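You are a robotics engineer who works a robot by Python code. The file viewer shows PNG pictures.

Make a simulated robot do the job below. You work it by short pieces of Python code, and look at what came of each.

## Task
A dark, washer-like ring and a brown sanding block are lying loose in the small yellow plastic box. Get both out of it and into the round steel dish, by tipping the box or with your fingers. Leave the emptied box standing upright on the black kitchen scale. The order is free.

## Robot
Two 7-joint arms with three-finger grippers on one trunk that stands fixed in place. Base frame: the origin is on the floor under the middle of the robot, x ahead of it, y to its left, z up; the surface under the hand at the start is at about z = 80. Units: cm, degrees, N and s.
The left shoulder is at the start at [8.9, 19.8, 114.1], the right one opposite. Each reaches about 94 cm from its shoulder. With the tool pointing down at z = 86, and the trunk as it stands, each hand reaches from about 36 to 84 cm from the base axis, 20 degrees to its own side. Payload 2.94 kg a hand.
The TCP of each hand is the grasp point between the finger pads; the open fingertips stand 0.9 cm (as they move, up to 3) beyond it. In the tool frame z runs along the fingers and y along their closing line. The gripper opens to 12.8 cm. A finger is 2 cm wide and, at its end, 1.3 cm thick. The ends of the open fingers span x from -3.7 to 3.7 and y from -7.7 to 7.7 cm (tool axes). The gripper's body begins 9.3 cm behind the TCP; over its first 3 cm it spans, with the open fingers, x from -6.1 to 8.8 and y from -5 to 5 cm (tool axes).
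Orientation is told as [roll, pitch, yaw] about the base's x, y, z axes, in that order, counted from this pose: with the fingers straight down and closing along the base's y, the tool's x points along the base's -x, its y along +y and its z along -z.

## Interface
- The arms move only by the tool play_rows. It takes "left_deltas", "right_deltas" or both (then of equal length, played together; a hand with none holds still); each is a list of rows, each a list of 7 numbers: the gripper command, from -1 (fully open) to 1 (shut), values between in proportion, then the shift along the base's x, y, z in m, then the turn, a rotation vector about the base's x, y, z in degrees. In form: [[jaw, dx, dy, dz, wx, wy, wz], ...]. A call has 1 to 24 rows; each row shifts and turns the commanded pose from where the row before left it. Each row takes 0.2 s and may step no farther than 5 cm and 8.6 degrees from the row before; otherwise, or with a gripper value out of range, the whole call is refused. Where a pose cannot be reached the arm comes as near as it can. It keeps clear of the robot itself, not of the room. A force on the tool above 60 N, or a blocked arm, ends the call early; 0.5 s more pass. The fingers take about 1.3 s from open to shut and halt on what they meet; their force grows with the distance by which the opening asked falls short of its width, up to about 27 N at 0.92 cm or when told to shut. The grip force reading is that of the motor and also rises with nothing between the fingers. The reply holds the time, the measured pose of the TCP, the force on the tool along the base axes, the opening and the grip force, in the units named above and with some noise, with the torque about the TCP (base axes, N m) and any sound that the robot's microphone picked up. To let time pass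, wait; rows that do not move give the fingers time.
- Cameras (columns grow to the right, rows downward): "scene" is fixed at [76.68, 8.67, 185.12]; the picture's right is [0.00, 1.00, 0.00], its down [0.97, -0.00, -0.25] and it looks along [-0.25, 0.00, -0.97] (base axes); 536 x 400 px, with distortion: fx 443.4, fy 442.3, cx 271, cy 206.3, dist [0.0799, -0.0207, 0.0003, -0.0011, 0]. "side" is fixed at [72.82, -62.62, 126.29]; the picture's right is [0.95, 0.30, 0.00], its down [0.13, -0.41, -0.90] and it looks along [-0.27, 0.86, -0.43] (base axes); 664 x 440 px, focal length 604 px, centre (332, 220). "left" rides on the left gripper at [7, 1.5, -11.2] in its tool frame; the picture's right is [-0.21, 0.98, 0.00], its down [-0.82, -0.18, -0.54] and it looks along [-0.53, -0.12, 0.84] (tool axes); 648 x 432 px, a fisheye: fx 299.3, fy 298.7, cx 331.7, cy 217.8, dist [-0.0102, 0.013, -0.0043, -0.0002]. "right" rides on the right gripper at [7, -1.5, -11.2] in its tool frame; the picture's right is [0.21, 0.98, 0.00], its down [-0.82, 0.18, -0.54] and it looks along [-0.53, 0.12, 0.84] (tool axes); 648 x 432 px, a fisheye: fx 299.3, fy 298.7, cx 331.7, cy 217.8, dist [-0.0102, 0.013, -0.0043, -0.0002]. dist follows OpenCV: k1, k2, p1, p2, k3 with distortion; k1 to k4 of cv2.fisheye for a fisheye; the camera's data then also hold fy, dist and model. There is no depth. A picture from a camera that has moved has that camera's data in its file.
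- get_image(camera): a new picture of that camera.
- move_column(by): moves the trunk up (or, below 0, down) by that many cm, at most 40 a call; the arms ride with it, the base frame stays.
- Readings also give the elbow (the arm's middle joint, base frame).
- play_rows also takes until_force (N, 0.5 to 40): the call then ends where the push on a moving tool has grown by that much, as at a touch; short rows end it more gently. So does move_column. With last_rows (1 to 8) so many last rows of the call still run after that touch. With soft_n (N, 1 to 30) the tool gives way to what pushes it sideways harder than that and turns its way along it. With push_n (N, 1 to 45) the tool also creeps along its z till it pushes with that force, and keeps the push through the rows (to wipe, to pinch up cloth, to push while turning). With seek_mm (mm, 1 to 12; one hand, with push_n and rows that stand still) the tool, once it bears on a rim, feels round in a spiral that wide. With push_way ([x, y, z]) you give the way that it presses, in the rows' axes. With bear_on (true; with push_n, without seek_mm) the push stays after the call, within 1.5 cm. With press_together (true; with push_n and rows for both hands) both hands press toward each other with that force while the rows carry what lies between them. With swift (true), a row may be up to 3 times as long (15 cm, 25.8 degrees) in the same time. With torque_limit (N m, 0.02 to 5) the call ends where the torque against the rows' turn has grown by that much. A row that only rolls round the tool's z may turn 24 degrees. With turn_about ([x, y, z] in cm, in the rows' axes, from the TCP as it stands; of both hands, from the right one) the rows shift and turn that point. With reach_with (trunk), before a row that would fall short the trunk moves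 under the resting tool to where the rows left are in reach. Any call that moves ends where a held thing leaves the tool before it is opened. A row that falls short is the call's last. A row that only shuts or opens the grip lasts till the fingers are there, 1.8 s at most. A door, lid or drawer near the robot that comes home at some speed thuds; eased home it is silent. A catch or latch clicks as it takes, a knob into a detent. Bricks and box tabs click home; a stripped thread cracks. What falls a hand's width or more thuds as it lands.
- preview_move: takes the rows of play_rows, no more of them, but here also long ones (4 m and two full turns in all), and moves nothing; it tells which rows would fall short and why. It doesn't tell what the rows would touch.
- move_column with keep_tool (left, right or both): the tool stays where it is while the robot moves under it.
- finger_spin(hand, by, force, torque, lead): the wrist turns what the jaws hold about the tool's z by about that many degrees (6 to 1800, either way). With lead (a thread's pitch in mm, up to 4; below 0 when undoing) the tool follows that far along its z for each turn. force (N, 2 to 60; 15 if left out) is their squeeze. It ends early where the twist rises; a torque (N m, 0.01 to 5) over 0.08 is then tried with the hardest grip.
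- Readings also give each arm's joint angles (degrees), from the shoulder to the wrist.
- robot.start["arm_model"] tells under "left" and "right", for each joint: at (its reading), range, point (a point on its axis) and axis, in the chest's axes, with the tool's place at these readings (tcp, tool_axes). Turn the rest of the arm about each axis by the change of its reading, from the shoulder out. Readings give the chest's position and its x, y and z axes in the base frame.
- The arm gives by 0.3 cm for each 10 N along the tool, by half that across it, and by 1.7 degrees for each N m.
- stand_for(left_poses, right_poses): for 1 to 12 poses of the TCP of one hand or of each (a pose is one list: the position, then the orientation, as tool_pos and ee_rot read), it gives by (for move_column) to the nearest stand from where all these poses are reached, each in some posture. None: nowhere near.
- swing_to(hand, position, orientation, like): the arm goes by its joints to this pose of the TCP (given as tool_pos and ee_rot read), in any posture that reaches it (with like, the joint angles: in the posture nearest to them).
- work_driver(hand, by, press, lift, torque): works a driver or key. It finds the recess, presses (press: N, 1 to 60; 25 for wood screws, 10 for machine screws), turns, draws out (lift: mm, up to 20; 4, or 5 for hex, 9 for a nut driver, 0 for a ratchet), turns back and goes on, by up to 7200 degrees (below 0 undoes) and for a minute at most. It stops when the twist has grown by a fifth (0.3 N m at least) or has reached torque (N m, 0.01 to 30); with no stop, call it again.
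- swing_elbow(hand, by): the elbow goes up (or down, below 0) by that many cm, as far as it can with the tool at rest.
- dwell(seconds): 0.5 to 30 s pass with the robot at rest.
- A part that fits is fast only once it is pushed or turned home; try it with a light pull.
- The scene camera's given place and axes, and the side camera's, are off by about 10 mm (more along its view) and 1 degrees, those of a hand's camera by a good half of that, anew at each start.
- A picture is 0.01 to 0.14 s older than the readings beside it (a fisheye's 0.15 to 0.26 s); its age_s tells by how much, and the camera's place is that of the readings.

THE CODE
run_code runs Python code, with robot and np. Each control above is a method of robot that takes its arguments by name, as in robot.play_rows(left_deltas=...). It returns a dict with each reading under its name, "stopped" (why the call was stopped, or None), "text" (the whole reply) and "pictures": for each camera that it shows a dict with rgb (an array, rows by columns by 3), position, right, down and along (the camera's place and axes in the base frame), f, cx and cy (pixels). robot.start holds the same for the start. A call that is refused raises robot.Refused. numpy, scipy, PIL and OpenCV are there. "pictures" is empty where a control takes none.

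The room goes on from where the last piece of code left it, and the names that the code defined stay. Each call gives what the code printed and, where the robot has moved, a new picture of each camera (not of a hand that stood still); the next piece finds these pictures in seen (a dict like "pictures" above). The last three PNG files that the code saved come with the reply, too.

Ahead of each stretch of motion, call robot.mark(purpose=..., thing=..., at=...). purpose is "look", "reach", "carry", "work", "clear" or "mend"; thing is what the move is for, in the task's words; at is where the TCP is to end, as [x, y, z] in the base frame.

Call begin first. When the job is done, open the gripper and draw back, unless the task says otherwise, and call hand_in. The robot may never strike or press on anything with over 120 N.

Request:
begin()

```text
The code runs in /workdir/runs/start0.
clock: 0.0
left_tool_pos: [48.01, 47.48, 107.36]
left_ee_rot: [0.0, 0.0, 0.0]
left_force: [-0.1, 0.5, 0.1]
left_moment: [-0.05, 0.01, 0.01]
left_width: 12.78
left_grasp_force: 0.1
left_joint angles: [25.2, 100.7, 26.7, 97.3, 101.1, -108.0, 18.8]
left_elbow: [17.13, 54.87, 120.48]
right_tool_pos: [56.28, 1.18, 115.76]
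right_ee_rot: [0.0, 0.0, 0.0]
right_force: [-0.1, -0.9, 0.0]
right_moment: [0.0, 0.02, 0.0]
right_width: 12.8
right_grasp_force: 0.1
right_joint angles: [127.3, 46.3, -53.9, 88.7, -78.4, 115.2, -104.5]
right_elbow: [45.62, -27.3, 124.83]
trunk travel left (down, up): [-36.1, 18.6]
chest position: [6.41, -0.02, 115.52]
chest axes: [[0.8536, -0.0002, -0.5209], [0.0002, 1.0, 0.0], [0.5209, -0.0001, 0.8536]]
at 0 s; pictures: scene, right, left, side
```

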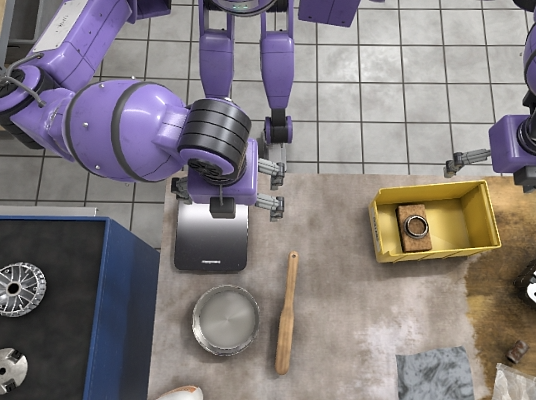

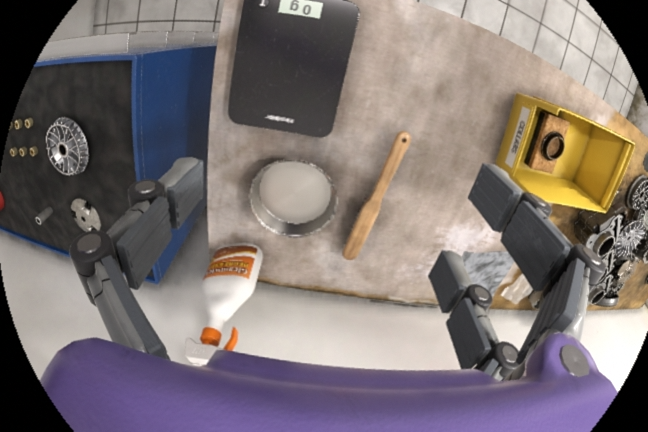

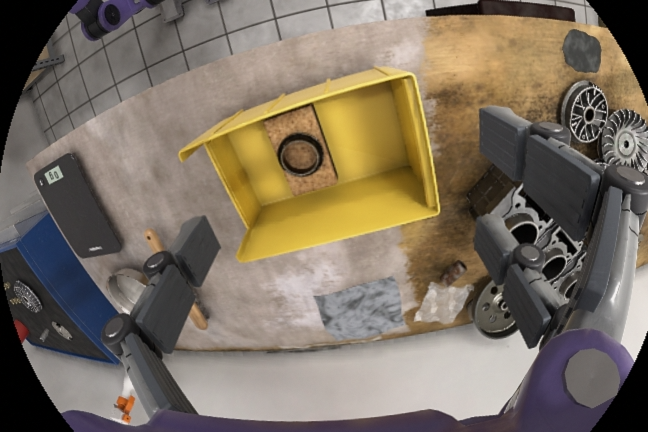

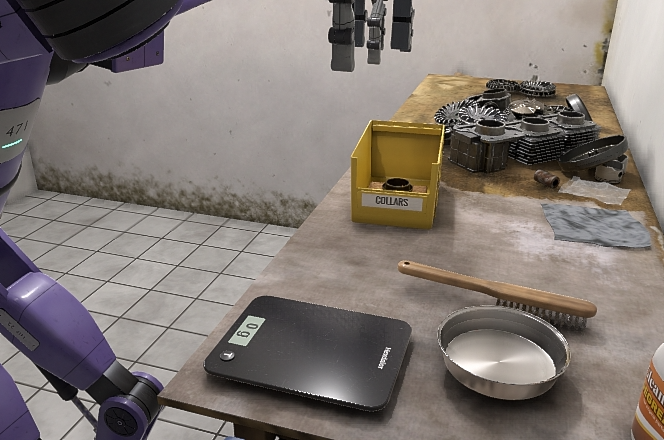

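```python
import cv2, json
from PIL import Image
S=robot.start
print(S.keys())
for k,p in S['pictures'].items():
    print(k,{a:(b if a!='rgb' else b.shape) for a,b in p.items()})
print(S['arm_model'])
def up(img,box,s,name):
    x0,y0,x1,y1=box
    im=Image.fromarray(img[y0:y1,x0:x1]).resize(((x1-x0)*s,(y1-y0)*s),Image.BICUBIC)
    im.save(name)
P=S['pictures']
up(P['scene']['rgb'],(350,160,520,280),7,'a.png')
up(P['left']['rgb'],(165,50,465,280),4,'b.png')
up(P['side']['rgb'],(330,105,470,240),7,'c.png')
```

```text
dict_keys(['stopped', 'text', 'clock', 'left_tool_pos', 'left_ee_rot', 'left_force', 'left_moment', 'left_width', 'left_grasp_force', 'left_joint angles', 'left_elbow', 'right_tool_pos', 'right_ee_rot', 'right_force', 'right_moment', 'right_width', 'right_grasp_force', 'right_joint angles', 'right_elbow', 'trunk travel left (down, up)', 'chest position', 'chest axes', 'pictures', 'arm_model'])
scene {'position': array([ 76.68,   8.67, 185.12]), 'right': array([0.0013, 1.    , 0.    ]), 'down': array([ 0.9683, -0.0012, -0.2499]), 'along': array([-2.499e-01,  3.000e-04, -9.683e-01]), 'f': 443.4, 'cx': 271.0, 'cy': 206.3, 'fy': 442.3, 'dist': array([ 0.0799, -0.0207,  0.0003, -0.0011,  0.    ]), 'model': 'radial', 'age_s': 0.052, 'rgb': (400, 536, 3)}
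right {'position': array([ 49.18,  -0.59, 126.78]), 'right': array([-2.150e-01,  9.766e-01,  1.000e-04]), 'down': array([0.8217, 0.1809, 0.5404]), 'along': array([ 0.5278,  0.1163, -0.8413]), 'f': 299.3, 'cx': 331.7, 'cy': 217.8, 'fy': 298.7, 'dist': array([-0.0102,  0.013 , -0.0043, -0.0002]), 'model': 'fisheye', 'age_s': 0.177, 'rgb': (432, 648, 3)}
left {'position': array([ 40.94,  48.94, 118.69]), 'right': array([2.143e-01, 9.768e-01, 9.000e-04]), 'down': array([ 0.8216, -0.1807,  0.5407]), 'along': array([ 0.5282, -0.1152, -0.8413]), 'f': 299.3, 'cx': 331.7, 'cy': 217.8, 'fy': 298.7, 'dist': array([-0.0102,  0.013 , -0.0043, -0.0002]), 'model': 'fisheye', 'age_s': 0.198, 'rgb': (432, 648, 3)}
side {'position': array([ 72.82, -62.62, 126.29]), 'right': array([0.9533, 0.3021, 0.    ]), 'down': array([ 0.1297, -0.4092, -0.9032]), 'along': array([-0.2728,  0.861 , -0.4293]), 'f': 604.4, 'cx': 332.0, 'cy': 220.0, 'age_s': 0.036, 'rgb': (440, 664, 3)}
{'left': {'at': [25.18, 100.7, 26.66, 97.34, 101.1, -107.98, 18.82], 'range': [[-66.0, 170.0], [-23.0, 147.0], [-147.0, 147.0], [2.0, 144.0], [-164.0, 164.0], [-115.0, 115.0], [-172.0, 172.0]], 'point': [[2.0, 12.56, 0.0], [2.92, 19.8, 0.2], [3.44, 30.49, 2.34], [6.6, 54.88, 9.71], [13.54, 54.54, 18.5], [27.42, 47.53, 35.24], [30.29, 47.53, 30.54]], 'axis': [[0.0, -0.9553, -0.2955], [0.905, -0.1257, 0.4065], [-0.0481, -0.9794, -0.1959], [0.7839, 0.0845, -0.6151], [-0.6078, 0.3068, -0.7324], [-0.2753, -0.9465, -0.1681], [-0.5209, -0.0001, 0.8536]], 'slides': [False, False, False, False, False, False, False], 'tcp': [39.82, 47.53, 14.92], 'tool_axes': [[-0.8536, 0.0, -0.5209], [0.0, 1.0, 0.0001], [0.5209, 0.0001, -0.8536]]}, 'right': {'at': [127.3, 46.32, -53.93, 88.67, -78.4, 115.16, -104.54], 'range': [[-66.0, 170.0], [-23.0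, 147.0], [-147.0, 147.0], [2.0, 144.0], [-164.0, 164.0], [-115.0, 115.0], [-172.0, 172.0]], 'point': [[2.0, -12.56, 0.0], [3.72, -18.84, 3.31], [11.3, -22.21, 10.4], [28.87, -27.31, 28.41], [30.75, -18.92, 35.58], [30.12, 1.1, 46.59], [32.99, 1.1, 41.89]], 'axis': [[0.0, -0.9553, 0.2955], [0.606, -0.2351, -0.76], [0.6949, -0.3087, 0.6495], [-0.7178, -0.3527, 0.6003], [-0.0276, 0.876, 0.4815], [-0.8258, 0.2514, -0.5048], [0.5215, 0.0001, -0.8532]], 'slides': [False, False, False, False, False, False, False], 'tcp': [42.53, 1.1, 26.28], 'tool_axes': [[-0.8532, 0.0003, -0.5215], [0.0002, 1.0, 0.0002], [0.5215, 0.0001, -0.8532]]}}
at 0 s; pictures: a.png, b.png, c.png
```

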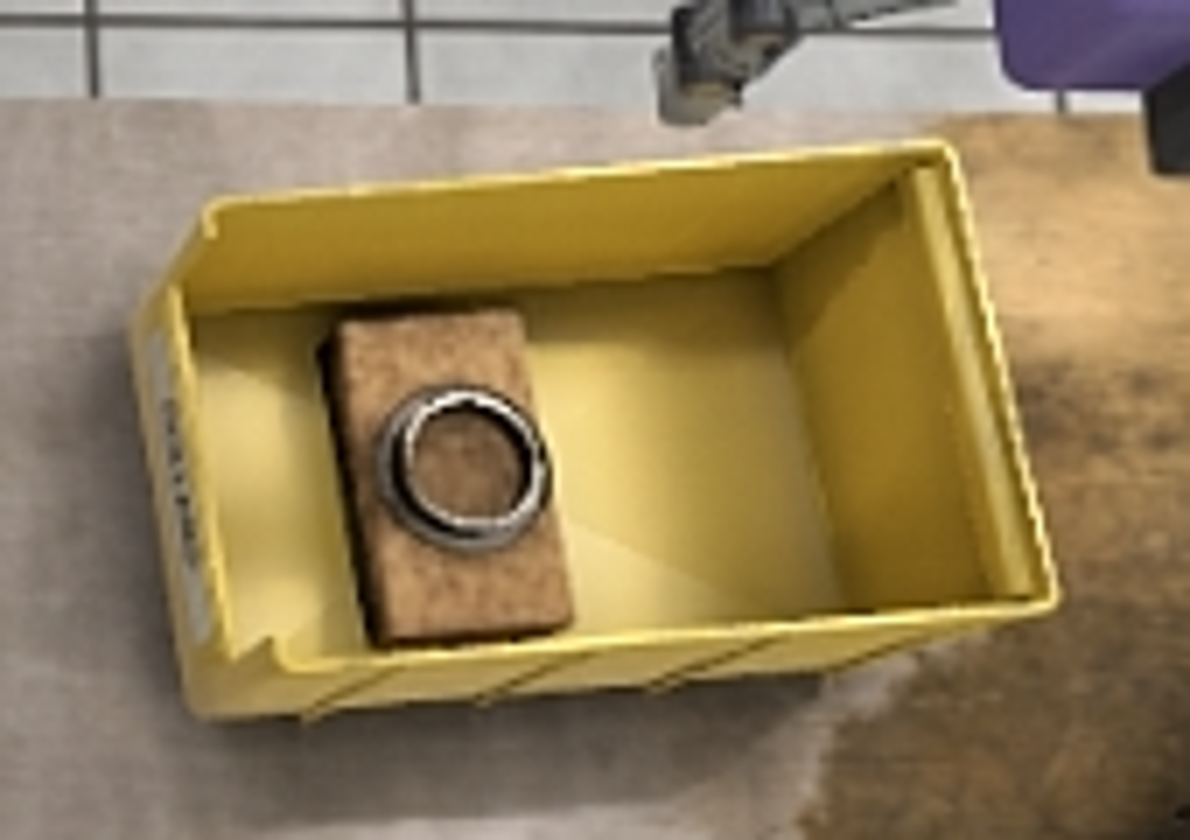

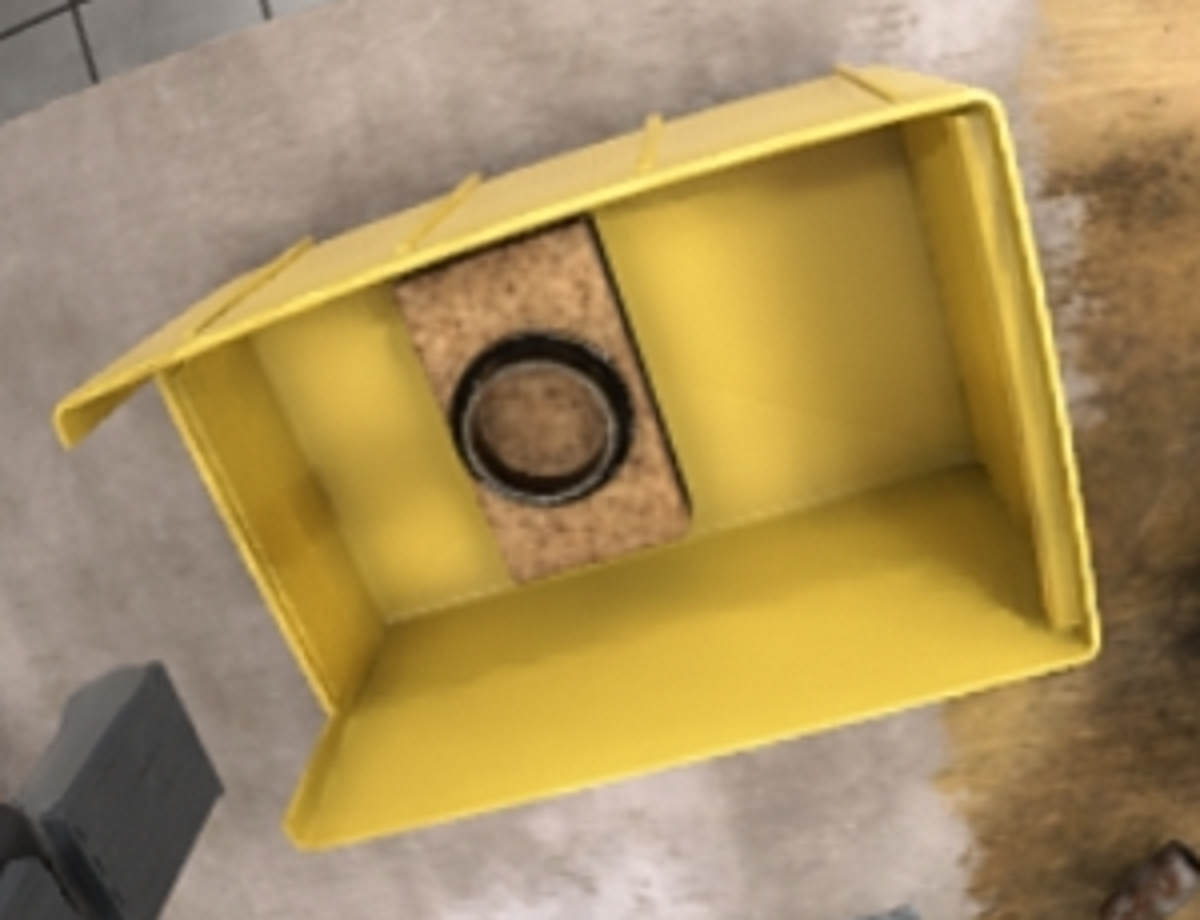

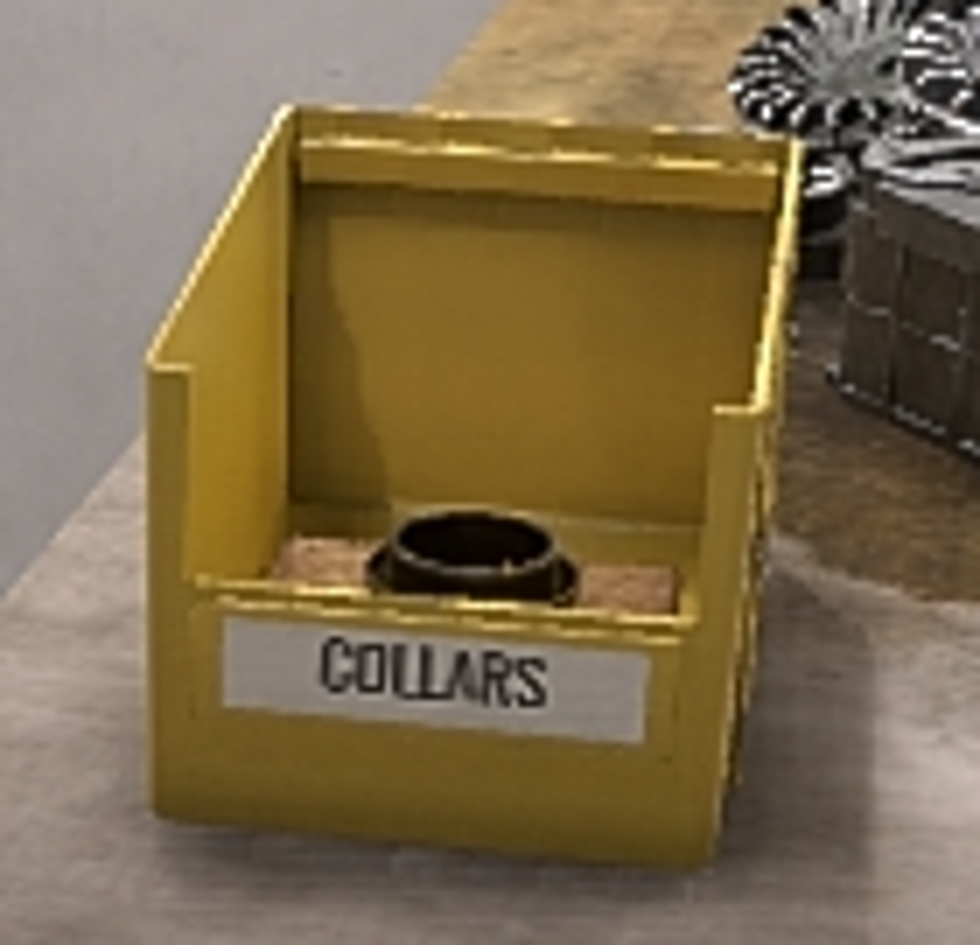

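```python
from scipy.spatial.transform import Rotation as Rot
from scipy.optimize import least_squares
def Kof(p): return np.array([[p['f'],0,p['cx']],[0,p.get('fy',p['f']),p['cy']],[0,0,1.]])
def Rof(p): return np.array([p['right'],p['down'],p['along']],float).T
def ray(p,uv):
    uv=np.array(uv,float).reshape(1,1,2); K=Kof(p)
    m=p.get('model')
    if m=='fisheye': n=cv2.fisheye.undistortPoints(uv,K,np.array(p['dist'],float).reshape(4,1))[0,0]
    elif m=='radial': n=cv2.undistortPoints(uv,K,np.array(p['dist'],float))[0,0]
    else: n=[(uv[0,0,0]-K[0,2])/K[0,0],(uv[0,0,1]-K[1,2])/K[1,1]]
    d=Rof(p)@np.array([n[0],n[1],1.]); return np.array(p['position'],float),d/np.linalg.norm(d)
def proj(p,X):
    X=np.array(X,float).reshape(-1,3); Xc=(X-np.array(p['position']))@Rof(p); K=Kof(p); m=p.get('model')
    if m=='fisheye':
        r=np.hypot(Xc[:,0],Xc[:,1]); th=np.arctan2(r,Xc[:,2]); k=p['dist']
        td=th*(1+k[0]*th**2+k[1]*th**4+k[2]*th**6+k[3]*th**8); s=td/np.maximum(r,1e-9)
        return np.c_[K[0,0]*Xc[:,0]*s+K[0,2],K[1,1]*Xc[:,1]*s+K[1,2]]
    d=np.array(p['dist'],float) if m=='radial' else np.zeros(5)
    return cv2.projectPoints(Xc,np.zeros(3),np.zeros(3),K,d)[0][:,0]
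def onz(p,uv,z):
    o,d=ray(p,uv); return o+d*(z-o[2])/d[2]
def tri(obs):
    A=np.zeros((3,3));b=np.zeros(3)
    for p,uv in obs:
        o,d=ray(p,uv);M=np.eye(3)-np.outer(d,d);A+=M;b+=M@o
    X=np.linalg.solve(A,b)
    return X,[np.round(proj(p,X)[0]-uv,1) for p,uv in obs]
def un(box,s,uv): return np.array([box[0]+(uv[0]+.5)/s-.5,box[1]+(uv[1]+.5)/s-.5])
np.set_printoptions(precision=2,suppress=True)
up(P['scene']['rgb'],(150,165,320,385),5,'a.png')
up(P['right']['rgb'],(200,0,430,270),4,'b.png')
up(P['side']['rgb'],(150,245,610,440),3,'c.png')
```

```text
at 0 s; pictures: a.png, b.png, c.png
```

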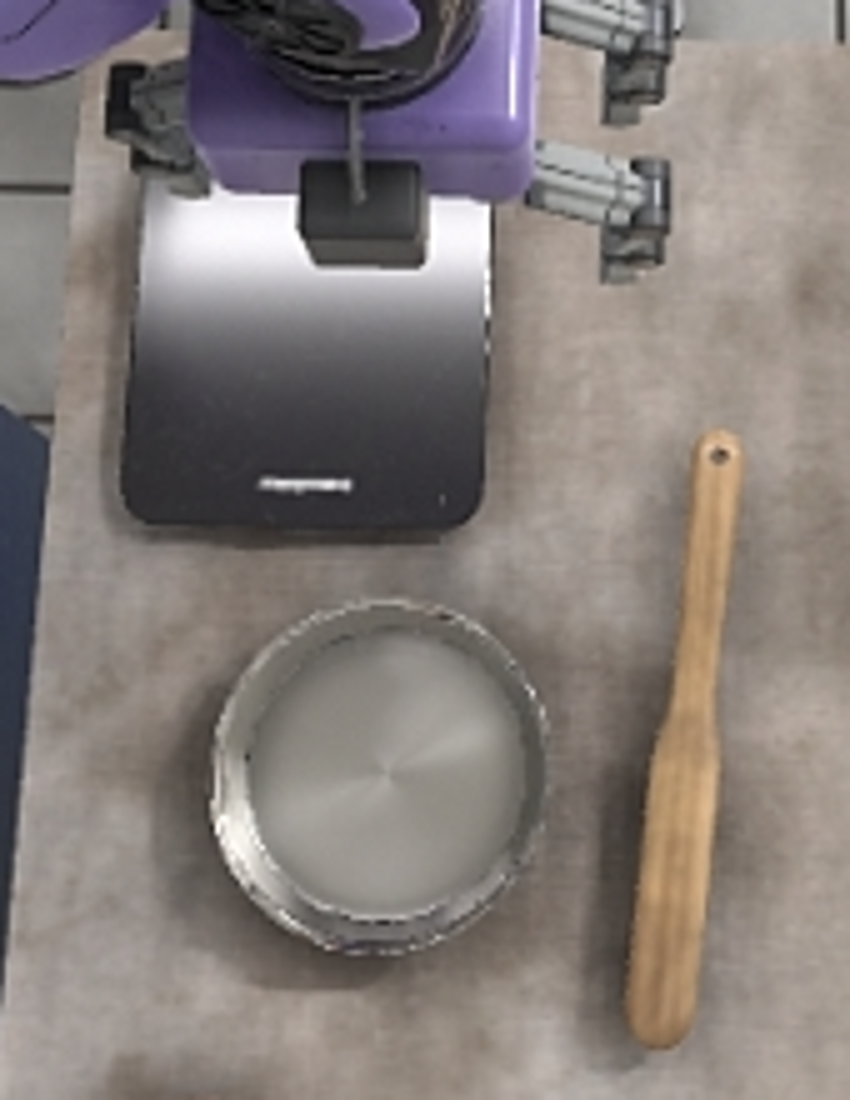

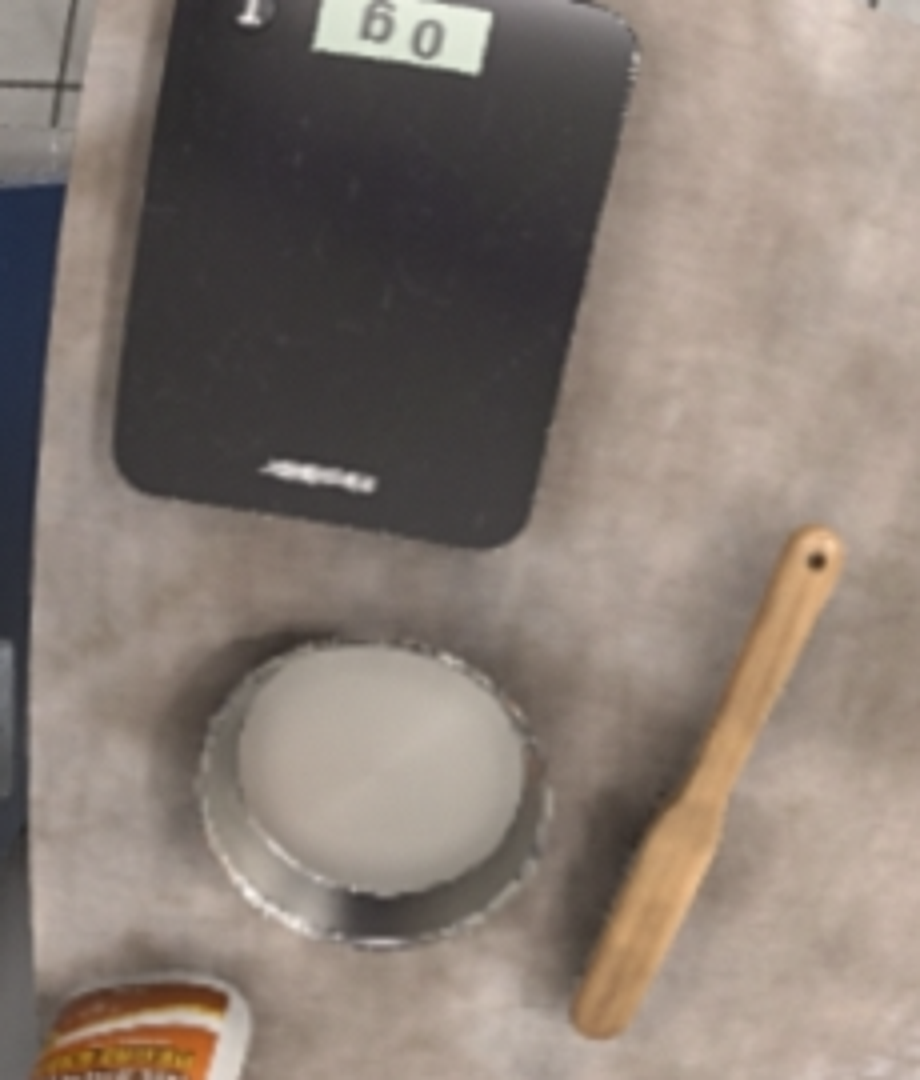

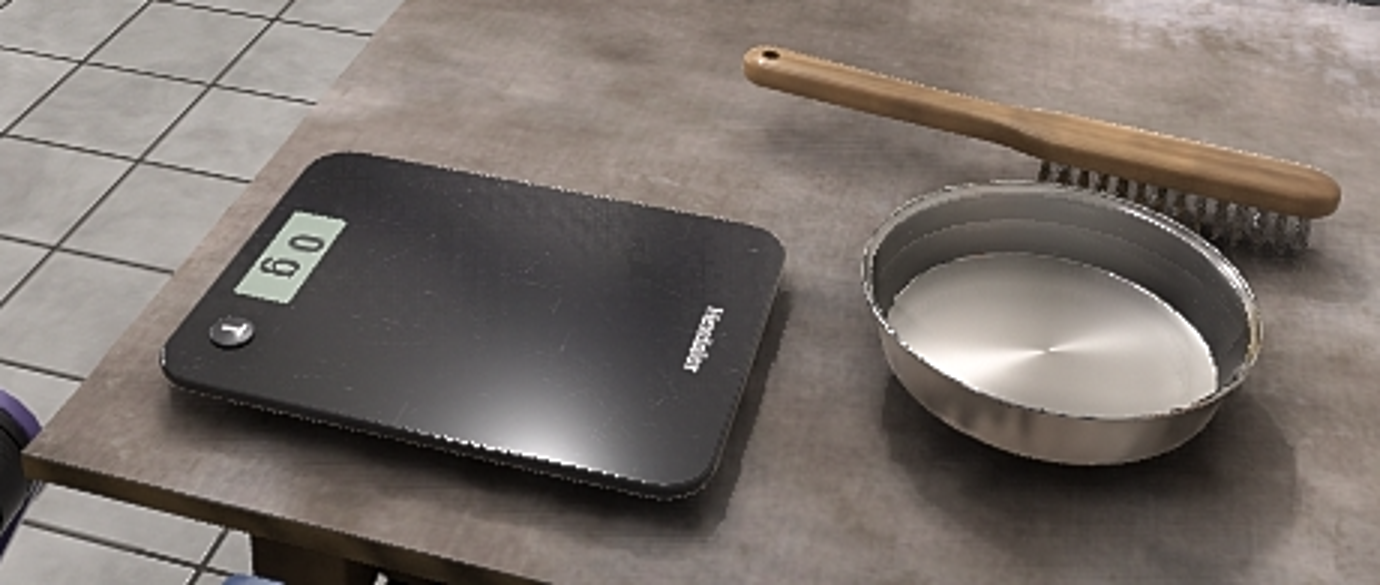

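```python
# average several still frames to lower the grain
A={}
for c in ['scene','side','left','right']:
    ims=[robot.get_image(camera=c)['pictures'][c] for i in range(4)]
    p=dict(ims[0]); p['rgb']=np.mean([q['rgb'] for q in ims],0).astype(np.uint8)
    p['position']=np.mean([q['position'] for q in ims]+[P[c]['position']],0)
    print(c,[q['position'] for q in ims])
    A[c]=p
up(A['right']['rgb'],(460,80,648,320),5,'a.png')
up(A['left']['rgb'],(15,135,235,360),5,'b.png')
up(A['left']['rgb'],(290,240,510,360),6,'c.png')
```

```text
scene [array([ 76.68,   8.67, 185.12]), array([ 76.68,   8.67, 185.12]), array([ 76.68,   8.67, 185.12]), array([ 76.68,   8.67, 185.12])]
side [array([ 72.82, -62.62, 126.29]), array([ 72.82, -62.62, 126.29]), array([ 72.82, -62.62, 126.29]), array([ 72.82, -62.62, 126.29])]
left [array([ 40.94,  48.94, 118.69]), array([ 40.94,  48.94, 118.69]), array([ 40.94,  48.94, 118.69]), array([ 40.94,  48.94, 118.69])]
right [array([ 49.18,  -0.59, 126.78]), array([ 49.18,  -0.59, 126.78]), array([ 49.18,  -0.59, 126.78]), array([ 49.18,  -0.59, 126.78])]
at 0 s; pictures: a.png, b.png, c.png
```

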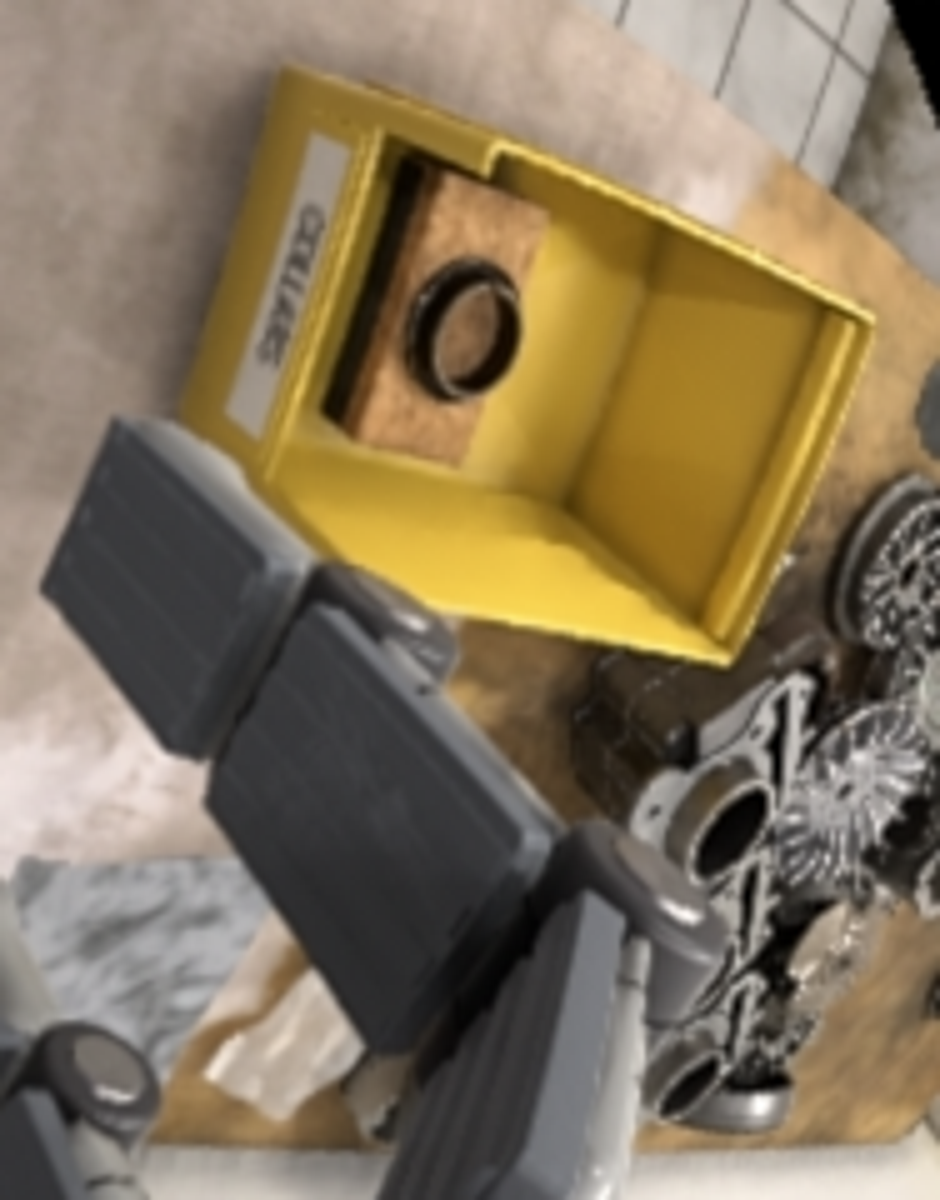

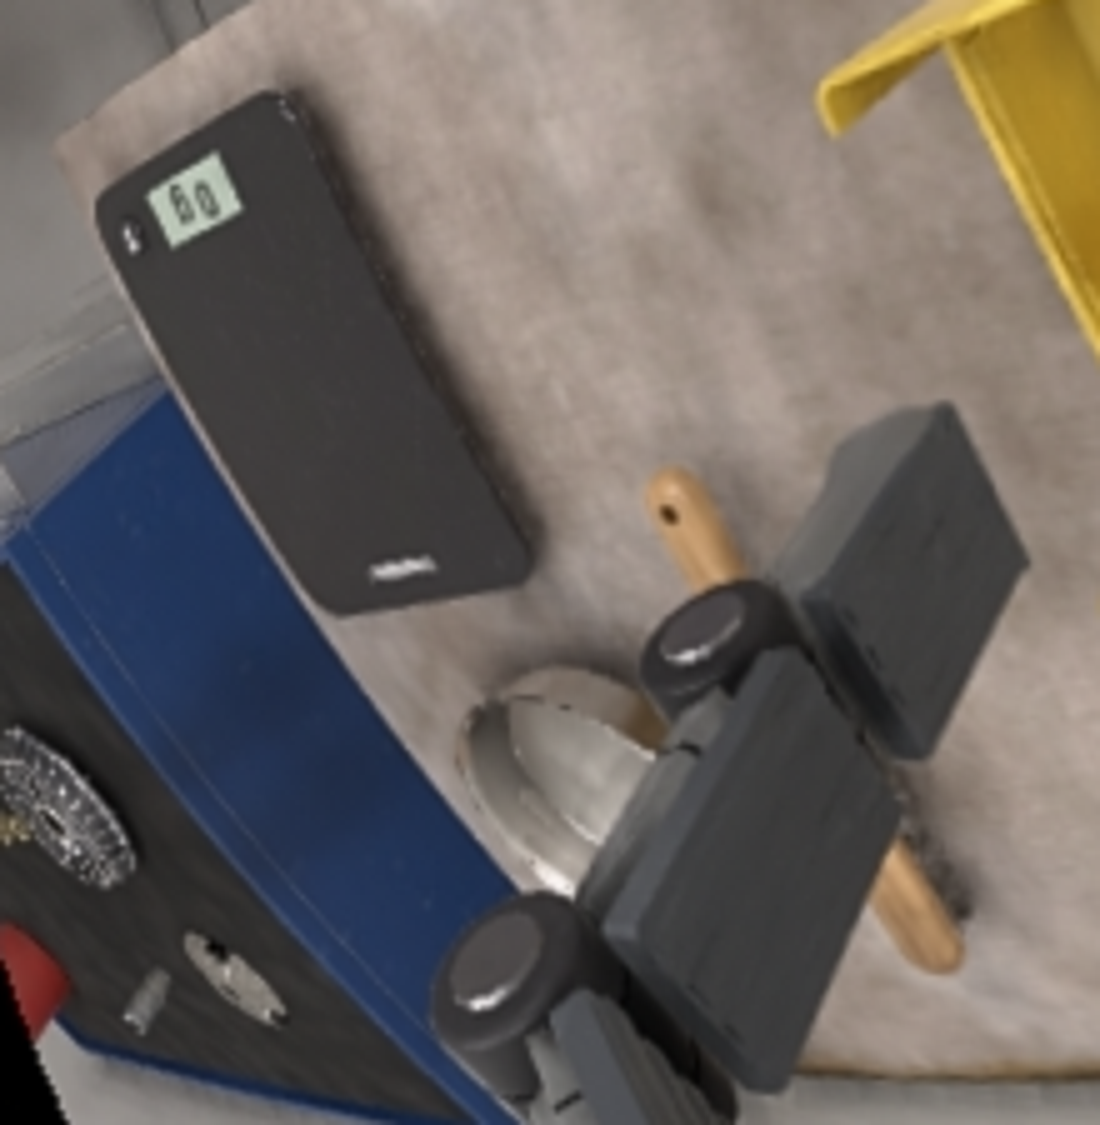

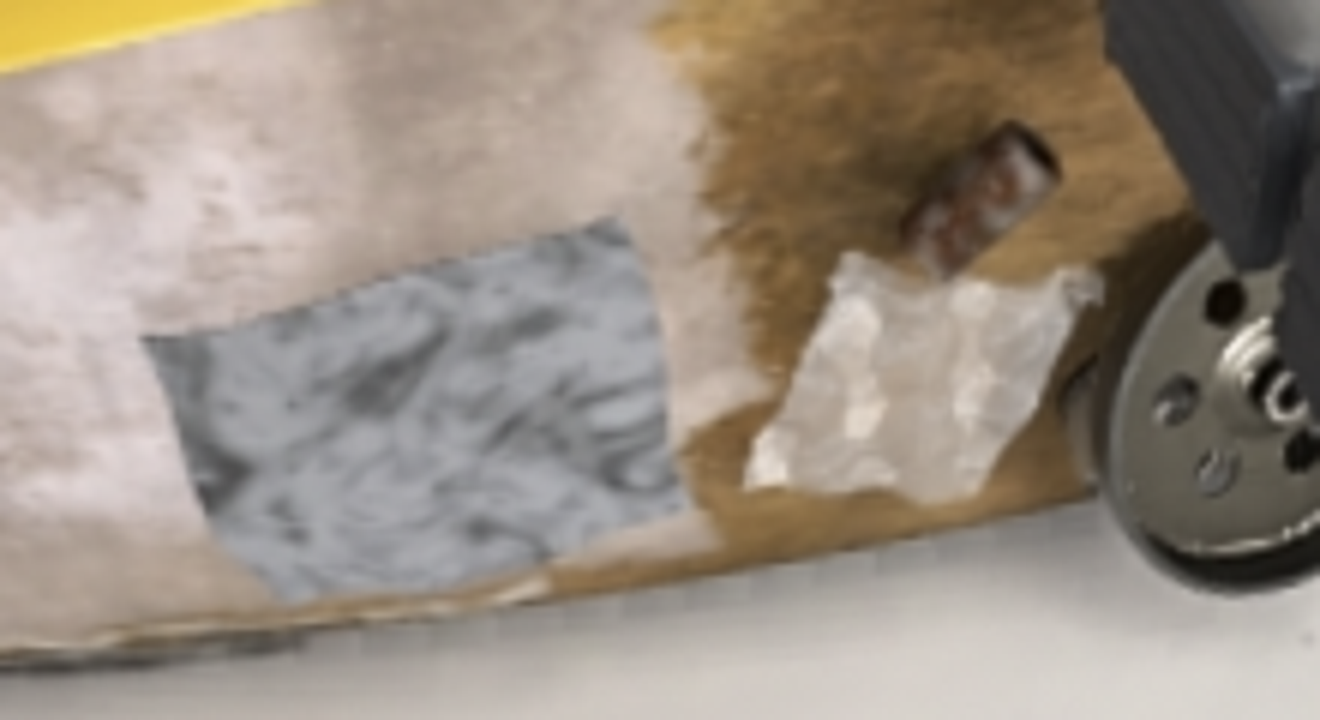

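```python
up(A['scene']['rgb'],(380,320,536,400),8,'a.png')
up(A['side']['rgb'],(520,155,664,260),8,'b.png')
up(A['side']['rgb'],(310,0,440,90),8,'c.png')
```

```text
at 0 s; pictures: a.png, b.png, c.png
```

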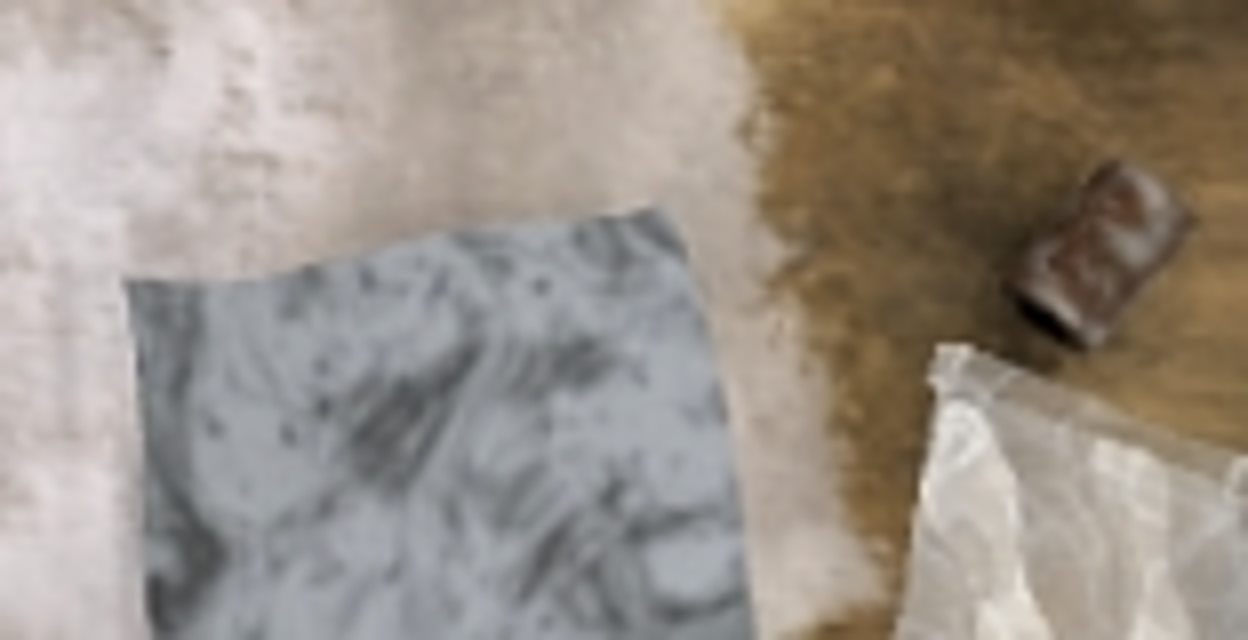

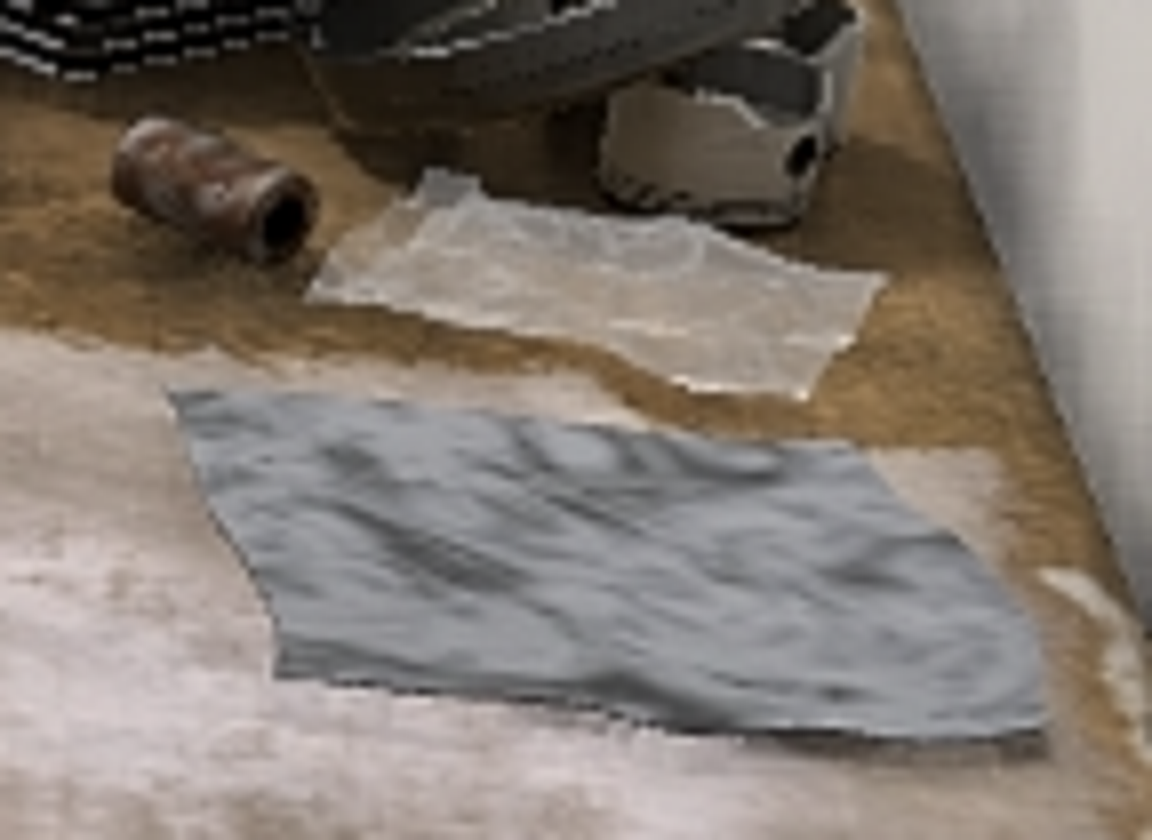

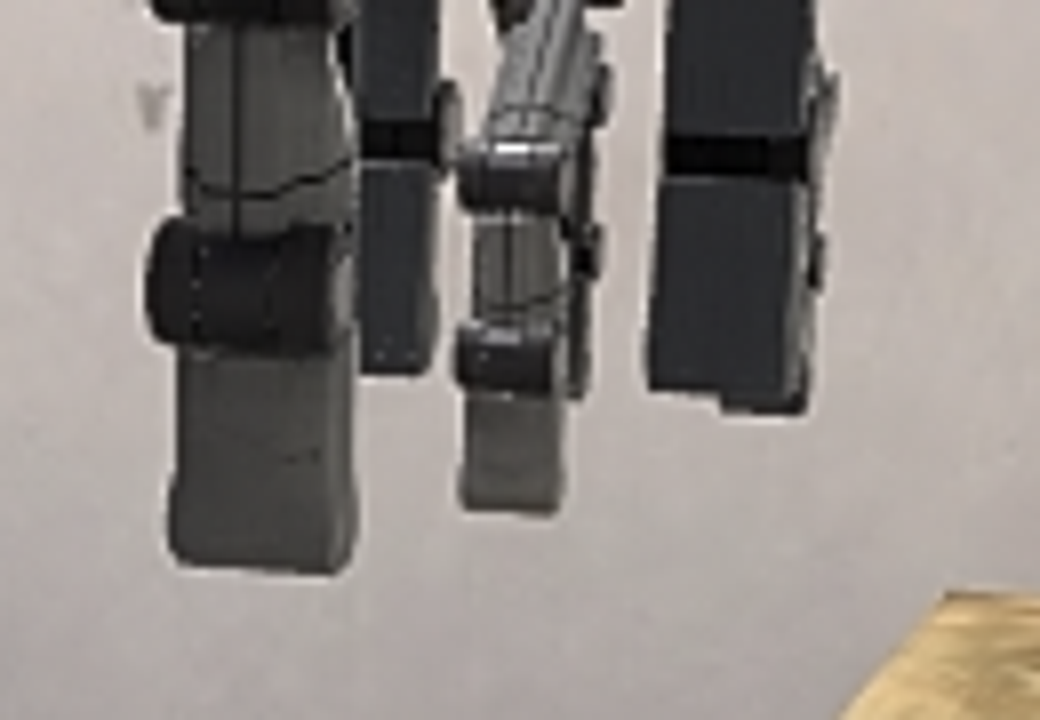

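```python
C={'a1':('scene',(350,160),7),'b1':('left',(165,50),4),'c1':('side',(330,105),7),'a2':('scene',(150,165),5),'b2':('right',(200,0),4),'c2':('side',(150,245),3),
'a3':('right',(460,80),5),'b3':('left',(15,135),5),'c3':('left',(290,240),6),'a4':('scene',(380,320),8),'b4':('side',(520,155),8),'c4':('side',(310,0),8)}
O={
'TNF':dict(a1=(208,205),b1=(58,408),c1=(150,360),a3=(497,143)),
'TNB':dict(a1=(946,144),b1=(993,93),c1=(288,106),a3=(872,316)),
'TFB':dict(a1=(1056,603),b1=(1097,655),c1=(800,140),a3=(728,663)),
'TFF':dict(a1=(283,668),b1=(299,847),c1=(765,412)),
'lipN':dict(a1=(213,238),b1=(68,446),c1=(190,368),a3=(488,175)),
'lipF':dict(a1=(275,637),b1=(286,826),c1=(715,408)),
'BNF':dict(c1=(155,818),a3=(283,68)),
'BFF':dict(c1=(712,866),a1=(195,718)),
'l1':dict(c1=(224,617),a3=(350,150)),'l2':dict(c1=(650,655),a3=(258,438)),'l3':dict(c1=(643,743),a3=(226,412)),'l4':dict(c1=(224,704),a3=(314,132)),
'kNB':dict(a1=(520,310),a3=(548,210),c1=(292,536)),
'kFB':dict(a1=(572,625),b1=(692,530),a3=(462,466),c1=(678,568)),
'kFF':dict(a1=(385,640),b1=(515,583),a3=(355,438)),
'ring':dict(a1=(472,462),b1=(541,432),c1=(475,538),a3=(474,328)),
'inFB':dict(b1=(980,462),a3=(565,503)),
'hole':dict(a2=(719,456),b2=(817,560),c2=(769,54),b3=(669,514)),
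'dish':dict(a2=(387,772),c2=(1050,350),b2=(381,770)),
'logo':dict(a2=(306,485),b2=(320,476),c2=(703,340),b3=(403,568)),
'd1':dict(c2=(293,211),b3=(218,152),b2=(493,12)),'d2':dict(c2=(347,220),b3=(242,209),b2=(481,75)),'d3':dict(c2=(289,303),b3=(172,248),b2=(312,49)),'d4':dict(c2=(234,293),b3=(148,195)),
'tare':dict(c2=(232,329),b3=(133,237),b2=(252,10)),
'tcorner':dict(c2=(24,452),b3=(55,140)),
'cl1':dict(a4=(124,277),b4=(275,675),c3=(140,337)),'cl2':dict(a4=(660,206),b4=(167,390),c3=(618,215)),'cl3':dict(b4=(855,443),c3=(690,508)),
}
OB={n:[(C[k][0],un(C[k][1],C[k][2],uv)) for k,uv in o.items()] for n,o in O.items()}
fixed=[('side',un((310,0),8,(258,571)),np.array(S['right_tool_pos'])+[0,-7.6,-0.9]),('side',un((310,0),8,(509,513)),np.array(S['left_tool_pos'])+[0,-7.6,-0.9])]
for c,uv,X in fixed: print(proj(P[c],X),uv)
cams=['scene','side','left','right']
def adj(p,v):
    q=dict(p);R0=Rof(p);R=R0@Rot.from_rotvec(np.radians(v[3:])).as_matrix()
    q['position']=np.array(p['position'])+R0@v[:3];q['right'],q['down'],q['along']=R.T;return q
names=list(OB)
X0=np.array([tri([(P[c],uv) for c,uv in OB[n]])[0] for n in names])
sig={'scene':[.6,.6,1,.6,.6,.6],'side':[.6,.6,1,.6,.6,.6],'left':[.35,.35,.5,.35,.35,.35],'right':[.35,.35,.5,.35,.35,.35]}
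def res(v):
    Q={c:adj(P[c],v[6*i:6*i+6]) for i,c in enumerate(cams)};X=v[24:].reshape(-1,3);r=[]
    for i,c in enumerate(cams): r+=list(v[6*i:6*i+6]/sig[c])
    for n,x in zip(names,X):
        for c,uv in OB[n]: r+=list((proj(Q[c],x)[0]-uv)/0.5)
    for c,uv,x in fixed: r+=list((proj(Q[c],x)[0]-uv)/1.0)
    return np.array(r)
sol=least_squares(res,np.r_[np.zeros(24),X0.ravel()],loss='soft_l1')
V={c:sol.x[6*i:6*i+6] for i,c in enumerate(cams)};print(V)
Q={c:adj(A[c],V[c]) for c in cams}
XX={}
for n,x0 in zip(names,X0):
    x,e=tri([(Q[c],uv) for c,uv in OB[n]]);XX[n]=x;print(n,x0,x,np.abs(e).max())
```

```text
[[344.66  65.06]] [341.81  70.94]
[[374.7   60.92]] [373.19  63.69]
{'scene': array([-0.72, -0.12, -0.47,  0.99,  0.09, -0.88]), 'side': array([ 0.2 , -0.59,  0.26,  0.  ,  0.1 , -0.18]), 'left': array([-0.02, -0.2 ,  0.66, -0.01, -0.33, -0.96]), 'right': array([ 0.1 ,  0.28, -0.24, -0.16,  0.02,  0.54])}
TNF [46.88 31.97 91.57] [46.59 31.92 92.4 ] 0.2
TNB [44.51 55.74 90.88] [44.22 54.87 92.27] 0.7
TFB [59.55 57.   91.27] [58.9  56.37 92.31] 0.7
TFF [62.01 33.17 91.68] [61.23 33.28 92.3 ] 1.0
lipN [47.92 31.96 91.61] [47.62 31.92 92.42] 0.9
lipF [61.   33.05 91.7 ] [60.23 33.15 92.33] 0.3
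BNF [46.55 31.99 79.36] [46.9  32.36 79.92] 0.3
BFF [61.85 33.97 79.06] [60.94 33.63 80.09] 0.1
l1 [48.37 31.51 85.38] [48.71 31.81 85.97] 0.2
l2 [58.8  32.76 85.18] [59.12 32.91 85.87] 0.1
l3 [58.8  32.77 82.82] [59.13 32.93 83.52] 0.1
l4 [48.34 31.69 82.93] [48.69 32.01 83.51] 0.1
kNB [47.55 45.31 81.57] [47.2  44.62 83.04] 0.3
kFB [58.48 46.04 81.88] [57.91 45.66 83.03] 0.8
kFF [59.46 39.84 81.45] [58.56 39.49 83.04] 0.7
ring [53.28 42.35 83.4 ] [52.83 42.05 84.53] 1.8
inFB [58.25 56.21 79.79] [58.15 55.72 80.73] 0.1
hole [60.66 13.31 83.16] [60.31 13.41 83.96] 0.3
dish [75.14 -1.45 79.85] [74.53 -1.46 81.03] 0.7
logo [61.87 -6.01 80.9 ] [61.63 -5.8  81.71] 0.2
d1 [42.44 -3.22 81.19] [42.82 -2.85 81.84] 0.5
d2 [44.91 -3.18 81.29] [45.27 -2.8  81.92] 0.3
d3 [44.94 -9.3  81.28] [45.31 -8.89 81.93] 0.4
d4 [42.35 -9.1  81.19] [42.92 -8.89 81.86] 0.1
tare [ 43.67 -11.7   81.41] [ 44.06 -11.29  82.07] 0.3
tcorner [ 37.85 -17.86  79.09] [ 38.56 -17.72  79.87] 0.3
cl1 [82.46 36.31 79.25] [81.43 36.4  79.88] 0.2
cl2 [80.37 51.69 79.1 ] [79.17 51.5  79.81] 0.3
cl3 [94.77 53.02 79.73] [94.56 53.15 79.88] 0.1
at 0 s; pictures: none, as the robot has not moved
```

```python
def fitcircle(obs,x0):
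    def r(v):
        out=[]
        for k,pts in obs.items():
            c,b,s=C[k]
            for uv in pts:
                X=onz(Q[c],un(b,s,uv),v[2]);out.append(np.hypot(*(X[:2]-v[:2]))-v[3])
        return out
    s=least_squares(r,x0);return s.x,np.abs(s.fun).max()
rim=dict(a2=[(385,597),(549,770),(380,954),(210,785),(262,650),(505,650),(495,905),(258,903)],
 b2=[(370,638),(553,810),(375,949),(197,785),(255,905),(500,902)],
 c2=[(862,262),(1263,335),(1030,180),(1110,420),(930,194),(1190,222),(960,384)])
print('rim',fitcircle(rim,[74.5,-1.5,84,7.7]))
flo=dict(a2=[(388,629),(526,770),(385,918),(248,775)],b2=[(238,755),(523,775),(385,893)],c2=[(1040,252),(1217,375),(888,322),(1150,285),(940,268)])
print('floor',fitcircle(flo,[74.5,-1.5,81,6.4]))
for k,pts in dict(c2=[(230,262),(560,188),(745,385),(430,432)],a2=[(130,350),(490,350),(300,526)],b2=[(140,230),(590,280),(320,522)]).items():
    c,b,s=C[k]
    print(k,[onz(Q[c],un(b,s,uv),81.85) for uv in pts])
print('ringtop',fitcircle(dict(a1=[(402,462),(543,462),(472,392),(472,533)],b1=[(463,432),(618,432),(541,360),(541,504)],c1=[(390,538),(560,540),(475,508),(475,572)]),[52.8,42,84.5,2.3]))
print('flange',fitcircle(dict(a1=[(378,470),(552,470),(465,384),(465,555)],b1=[(450,420),(634,420),(541,331)],c1=[(365,570),(580,578)]),[52.8,42,83.2,2.8]))
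# top views
def ortho(p,z,xr,yr,s=20):
    xs=np.arange(xr[0],xr[1],1/s);ys=np.arange(yr[0],yr[1],1/s)
    G=np.stack(np.meshgrid(xs,ys,indexing='ij'),-1).reshape(-1,2)
    uv=proj(p,np.c_[G,np.full(len(G),z)]).reshape(len(xs),len(ys),2).astype(np.float32)
    return cv2.remap(p['rgb'],uv[...,0],uv[...,1],cv2.INTER_CUBIC)
up(A['side']['rgb'],(425,290,585,410),7,'a.png')
up(A['left']['rgb'],(0,0,648,432),2,'b.png')
up(A['scene']['rgb'],(0,0,536,400),2,'c.png')
for yaw in [-60,-30,0,6]:
    print(yaw,robot.stand_for(left_poses=[[74.5,-1.5,83.5,0,0,yaw],[74.5,-1.5,92,0,0,yaw],[52.9,42,83.5,0,0,6],[52.9,42,100,0,0,6]])['text'])
```

```text
rim (array([74.54, -1.52, 84.11,  7.5 ]), np.float64(0.3846823796395311))
floor (array([74.56, -1.48, 81.32,  6.27]), np.float64(0.23630286400358003))
c2 [array([41.83, -7.03, 81.85]), array([53.22,  2.4 , 81.85]), array([63.76, -8.12, 81.85]), array([ 53.41, -14.17,  81.85])]
a2 [array([ 55.29, -14.39,  81.85]), array([55.07,  2.66, 81.85]), array([63.54, -5.93, 81.85])]
b2 [array([ 52.91, -14.19,  81.85]), array([52.13,  2.69, 81.85]), array([63.48, -5.54, 81.85])]
ringtop (array([52.92, 42.07, 84.65,  2.33]), np.float64(0.09989841474826777))
flange (array([52.9 , 42.06, 83.82,  2.89]), np.float64(0.10041382789384778))
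-60 by: None
-30 by: None
0 by: None
6 by: None
at 0 s; pictures: scene, side, a.png, b.png, c.png
```

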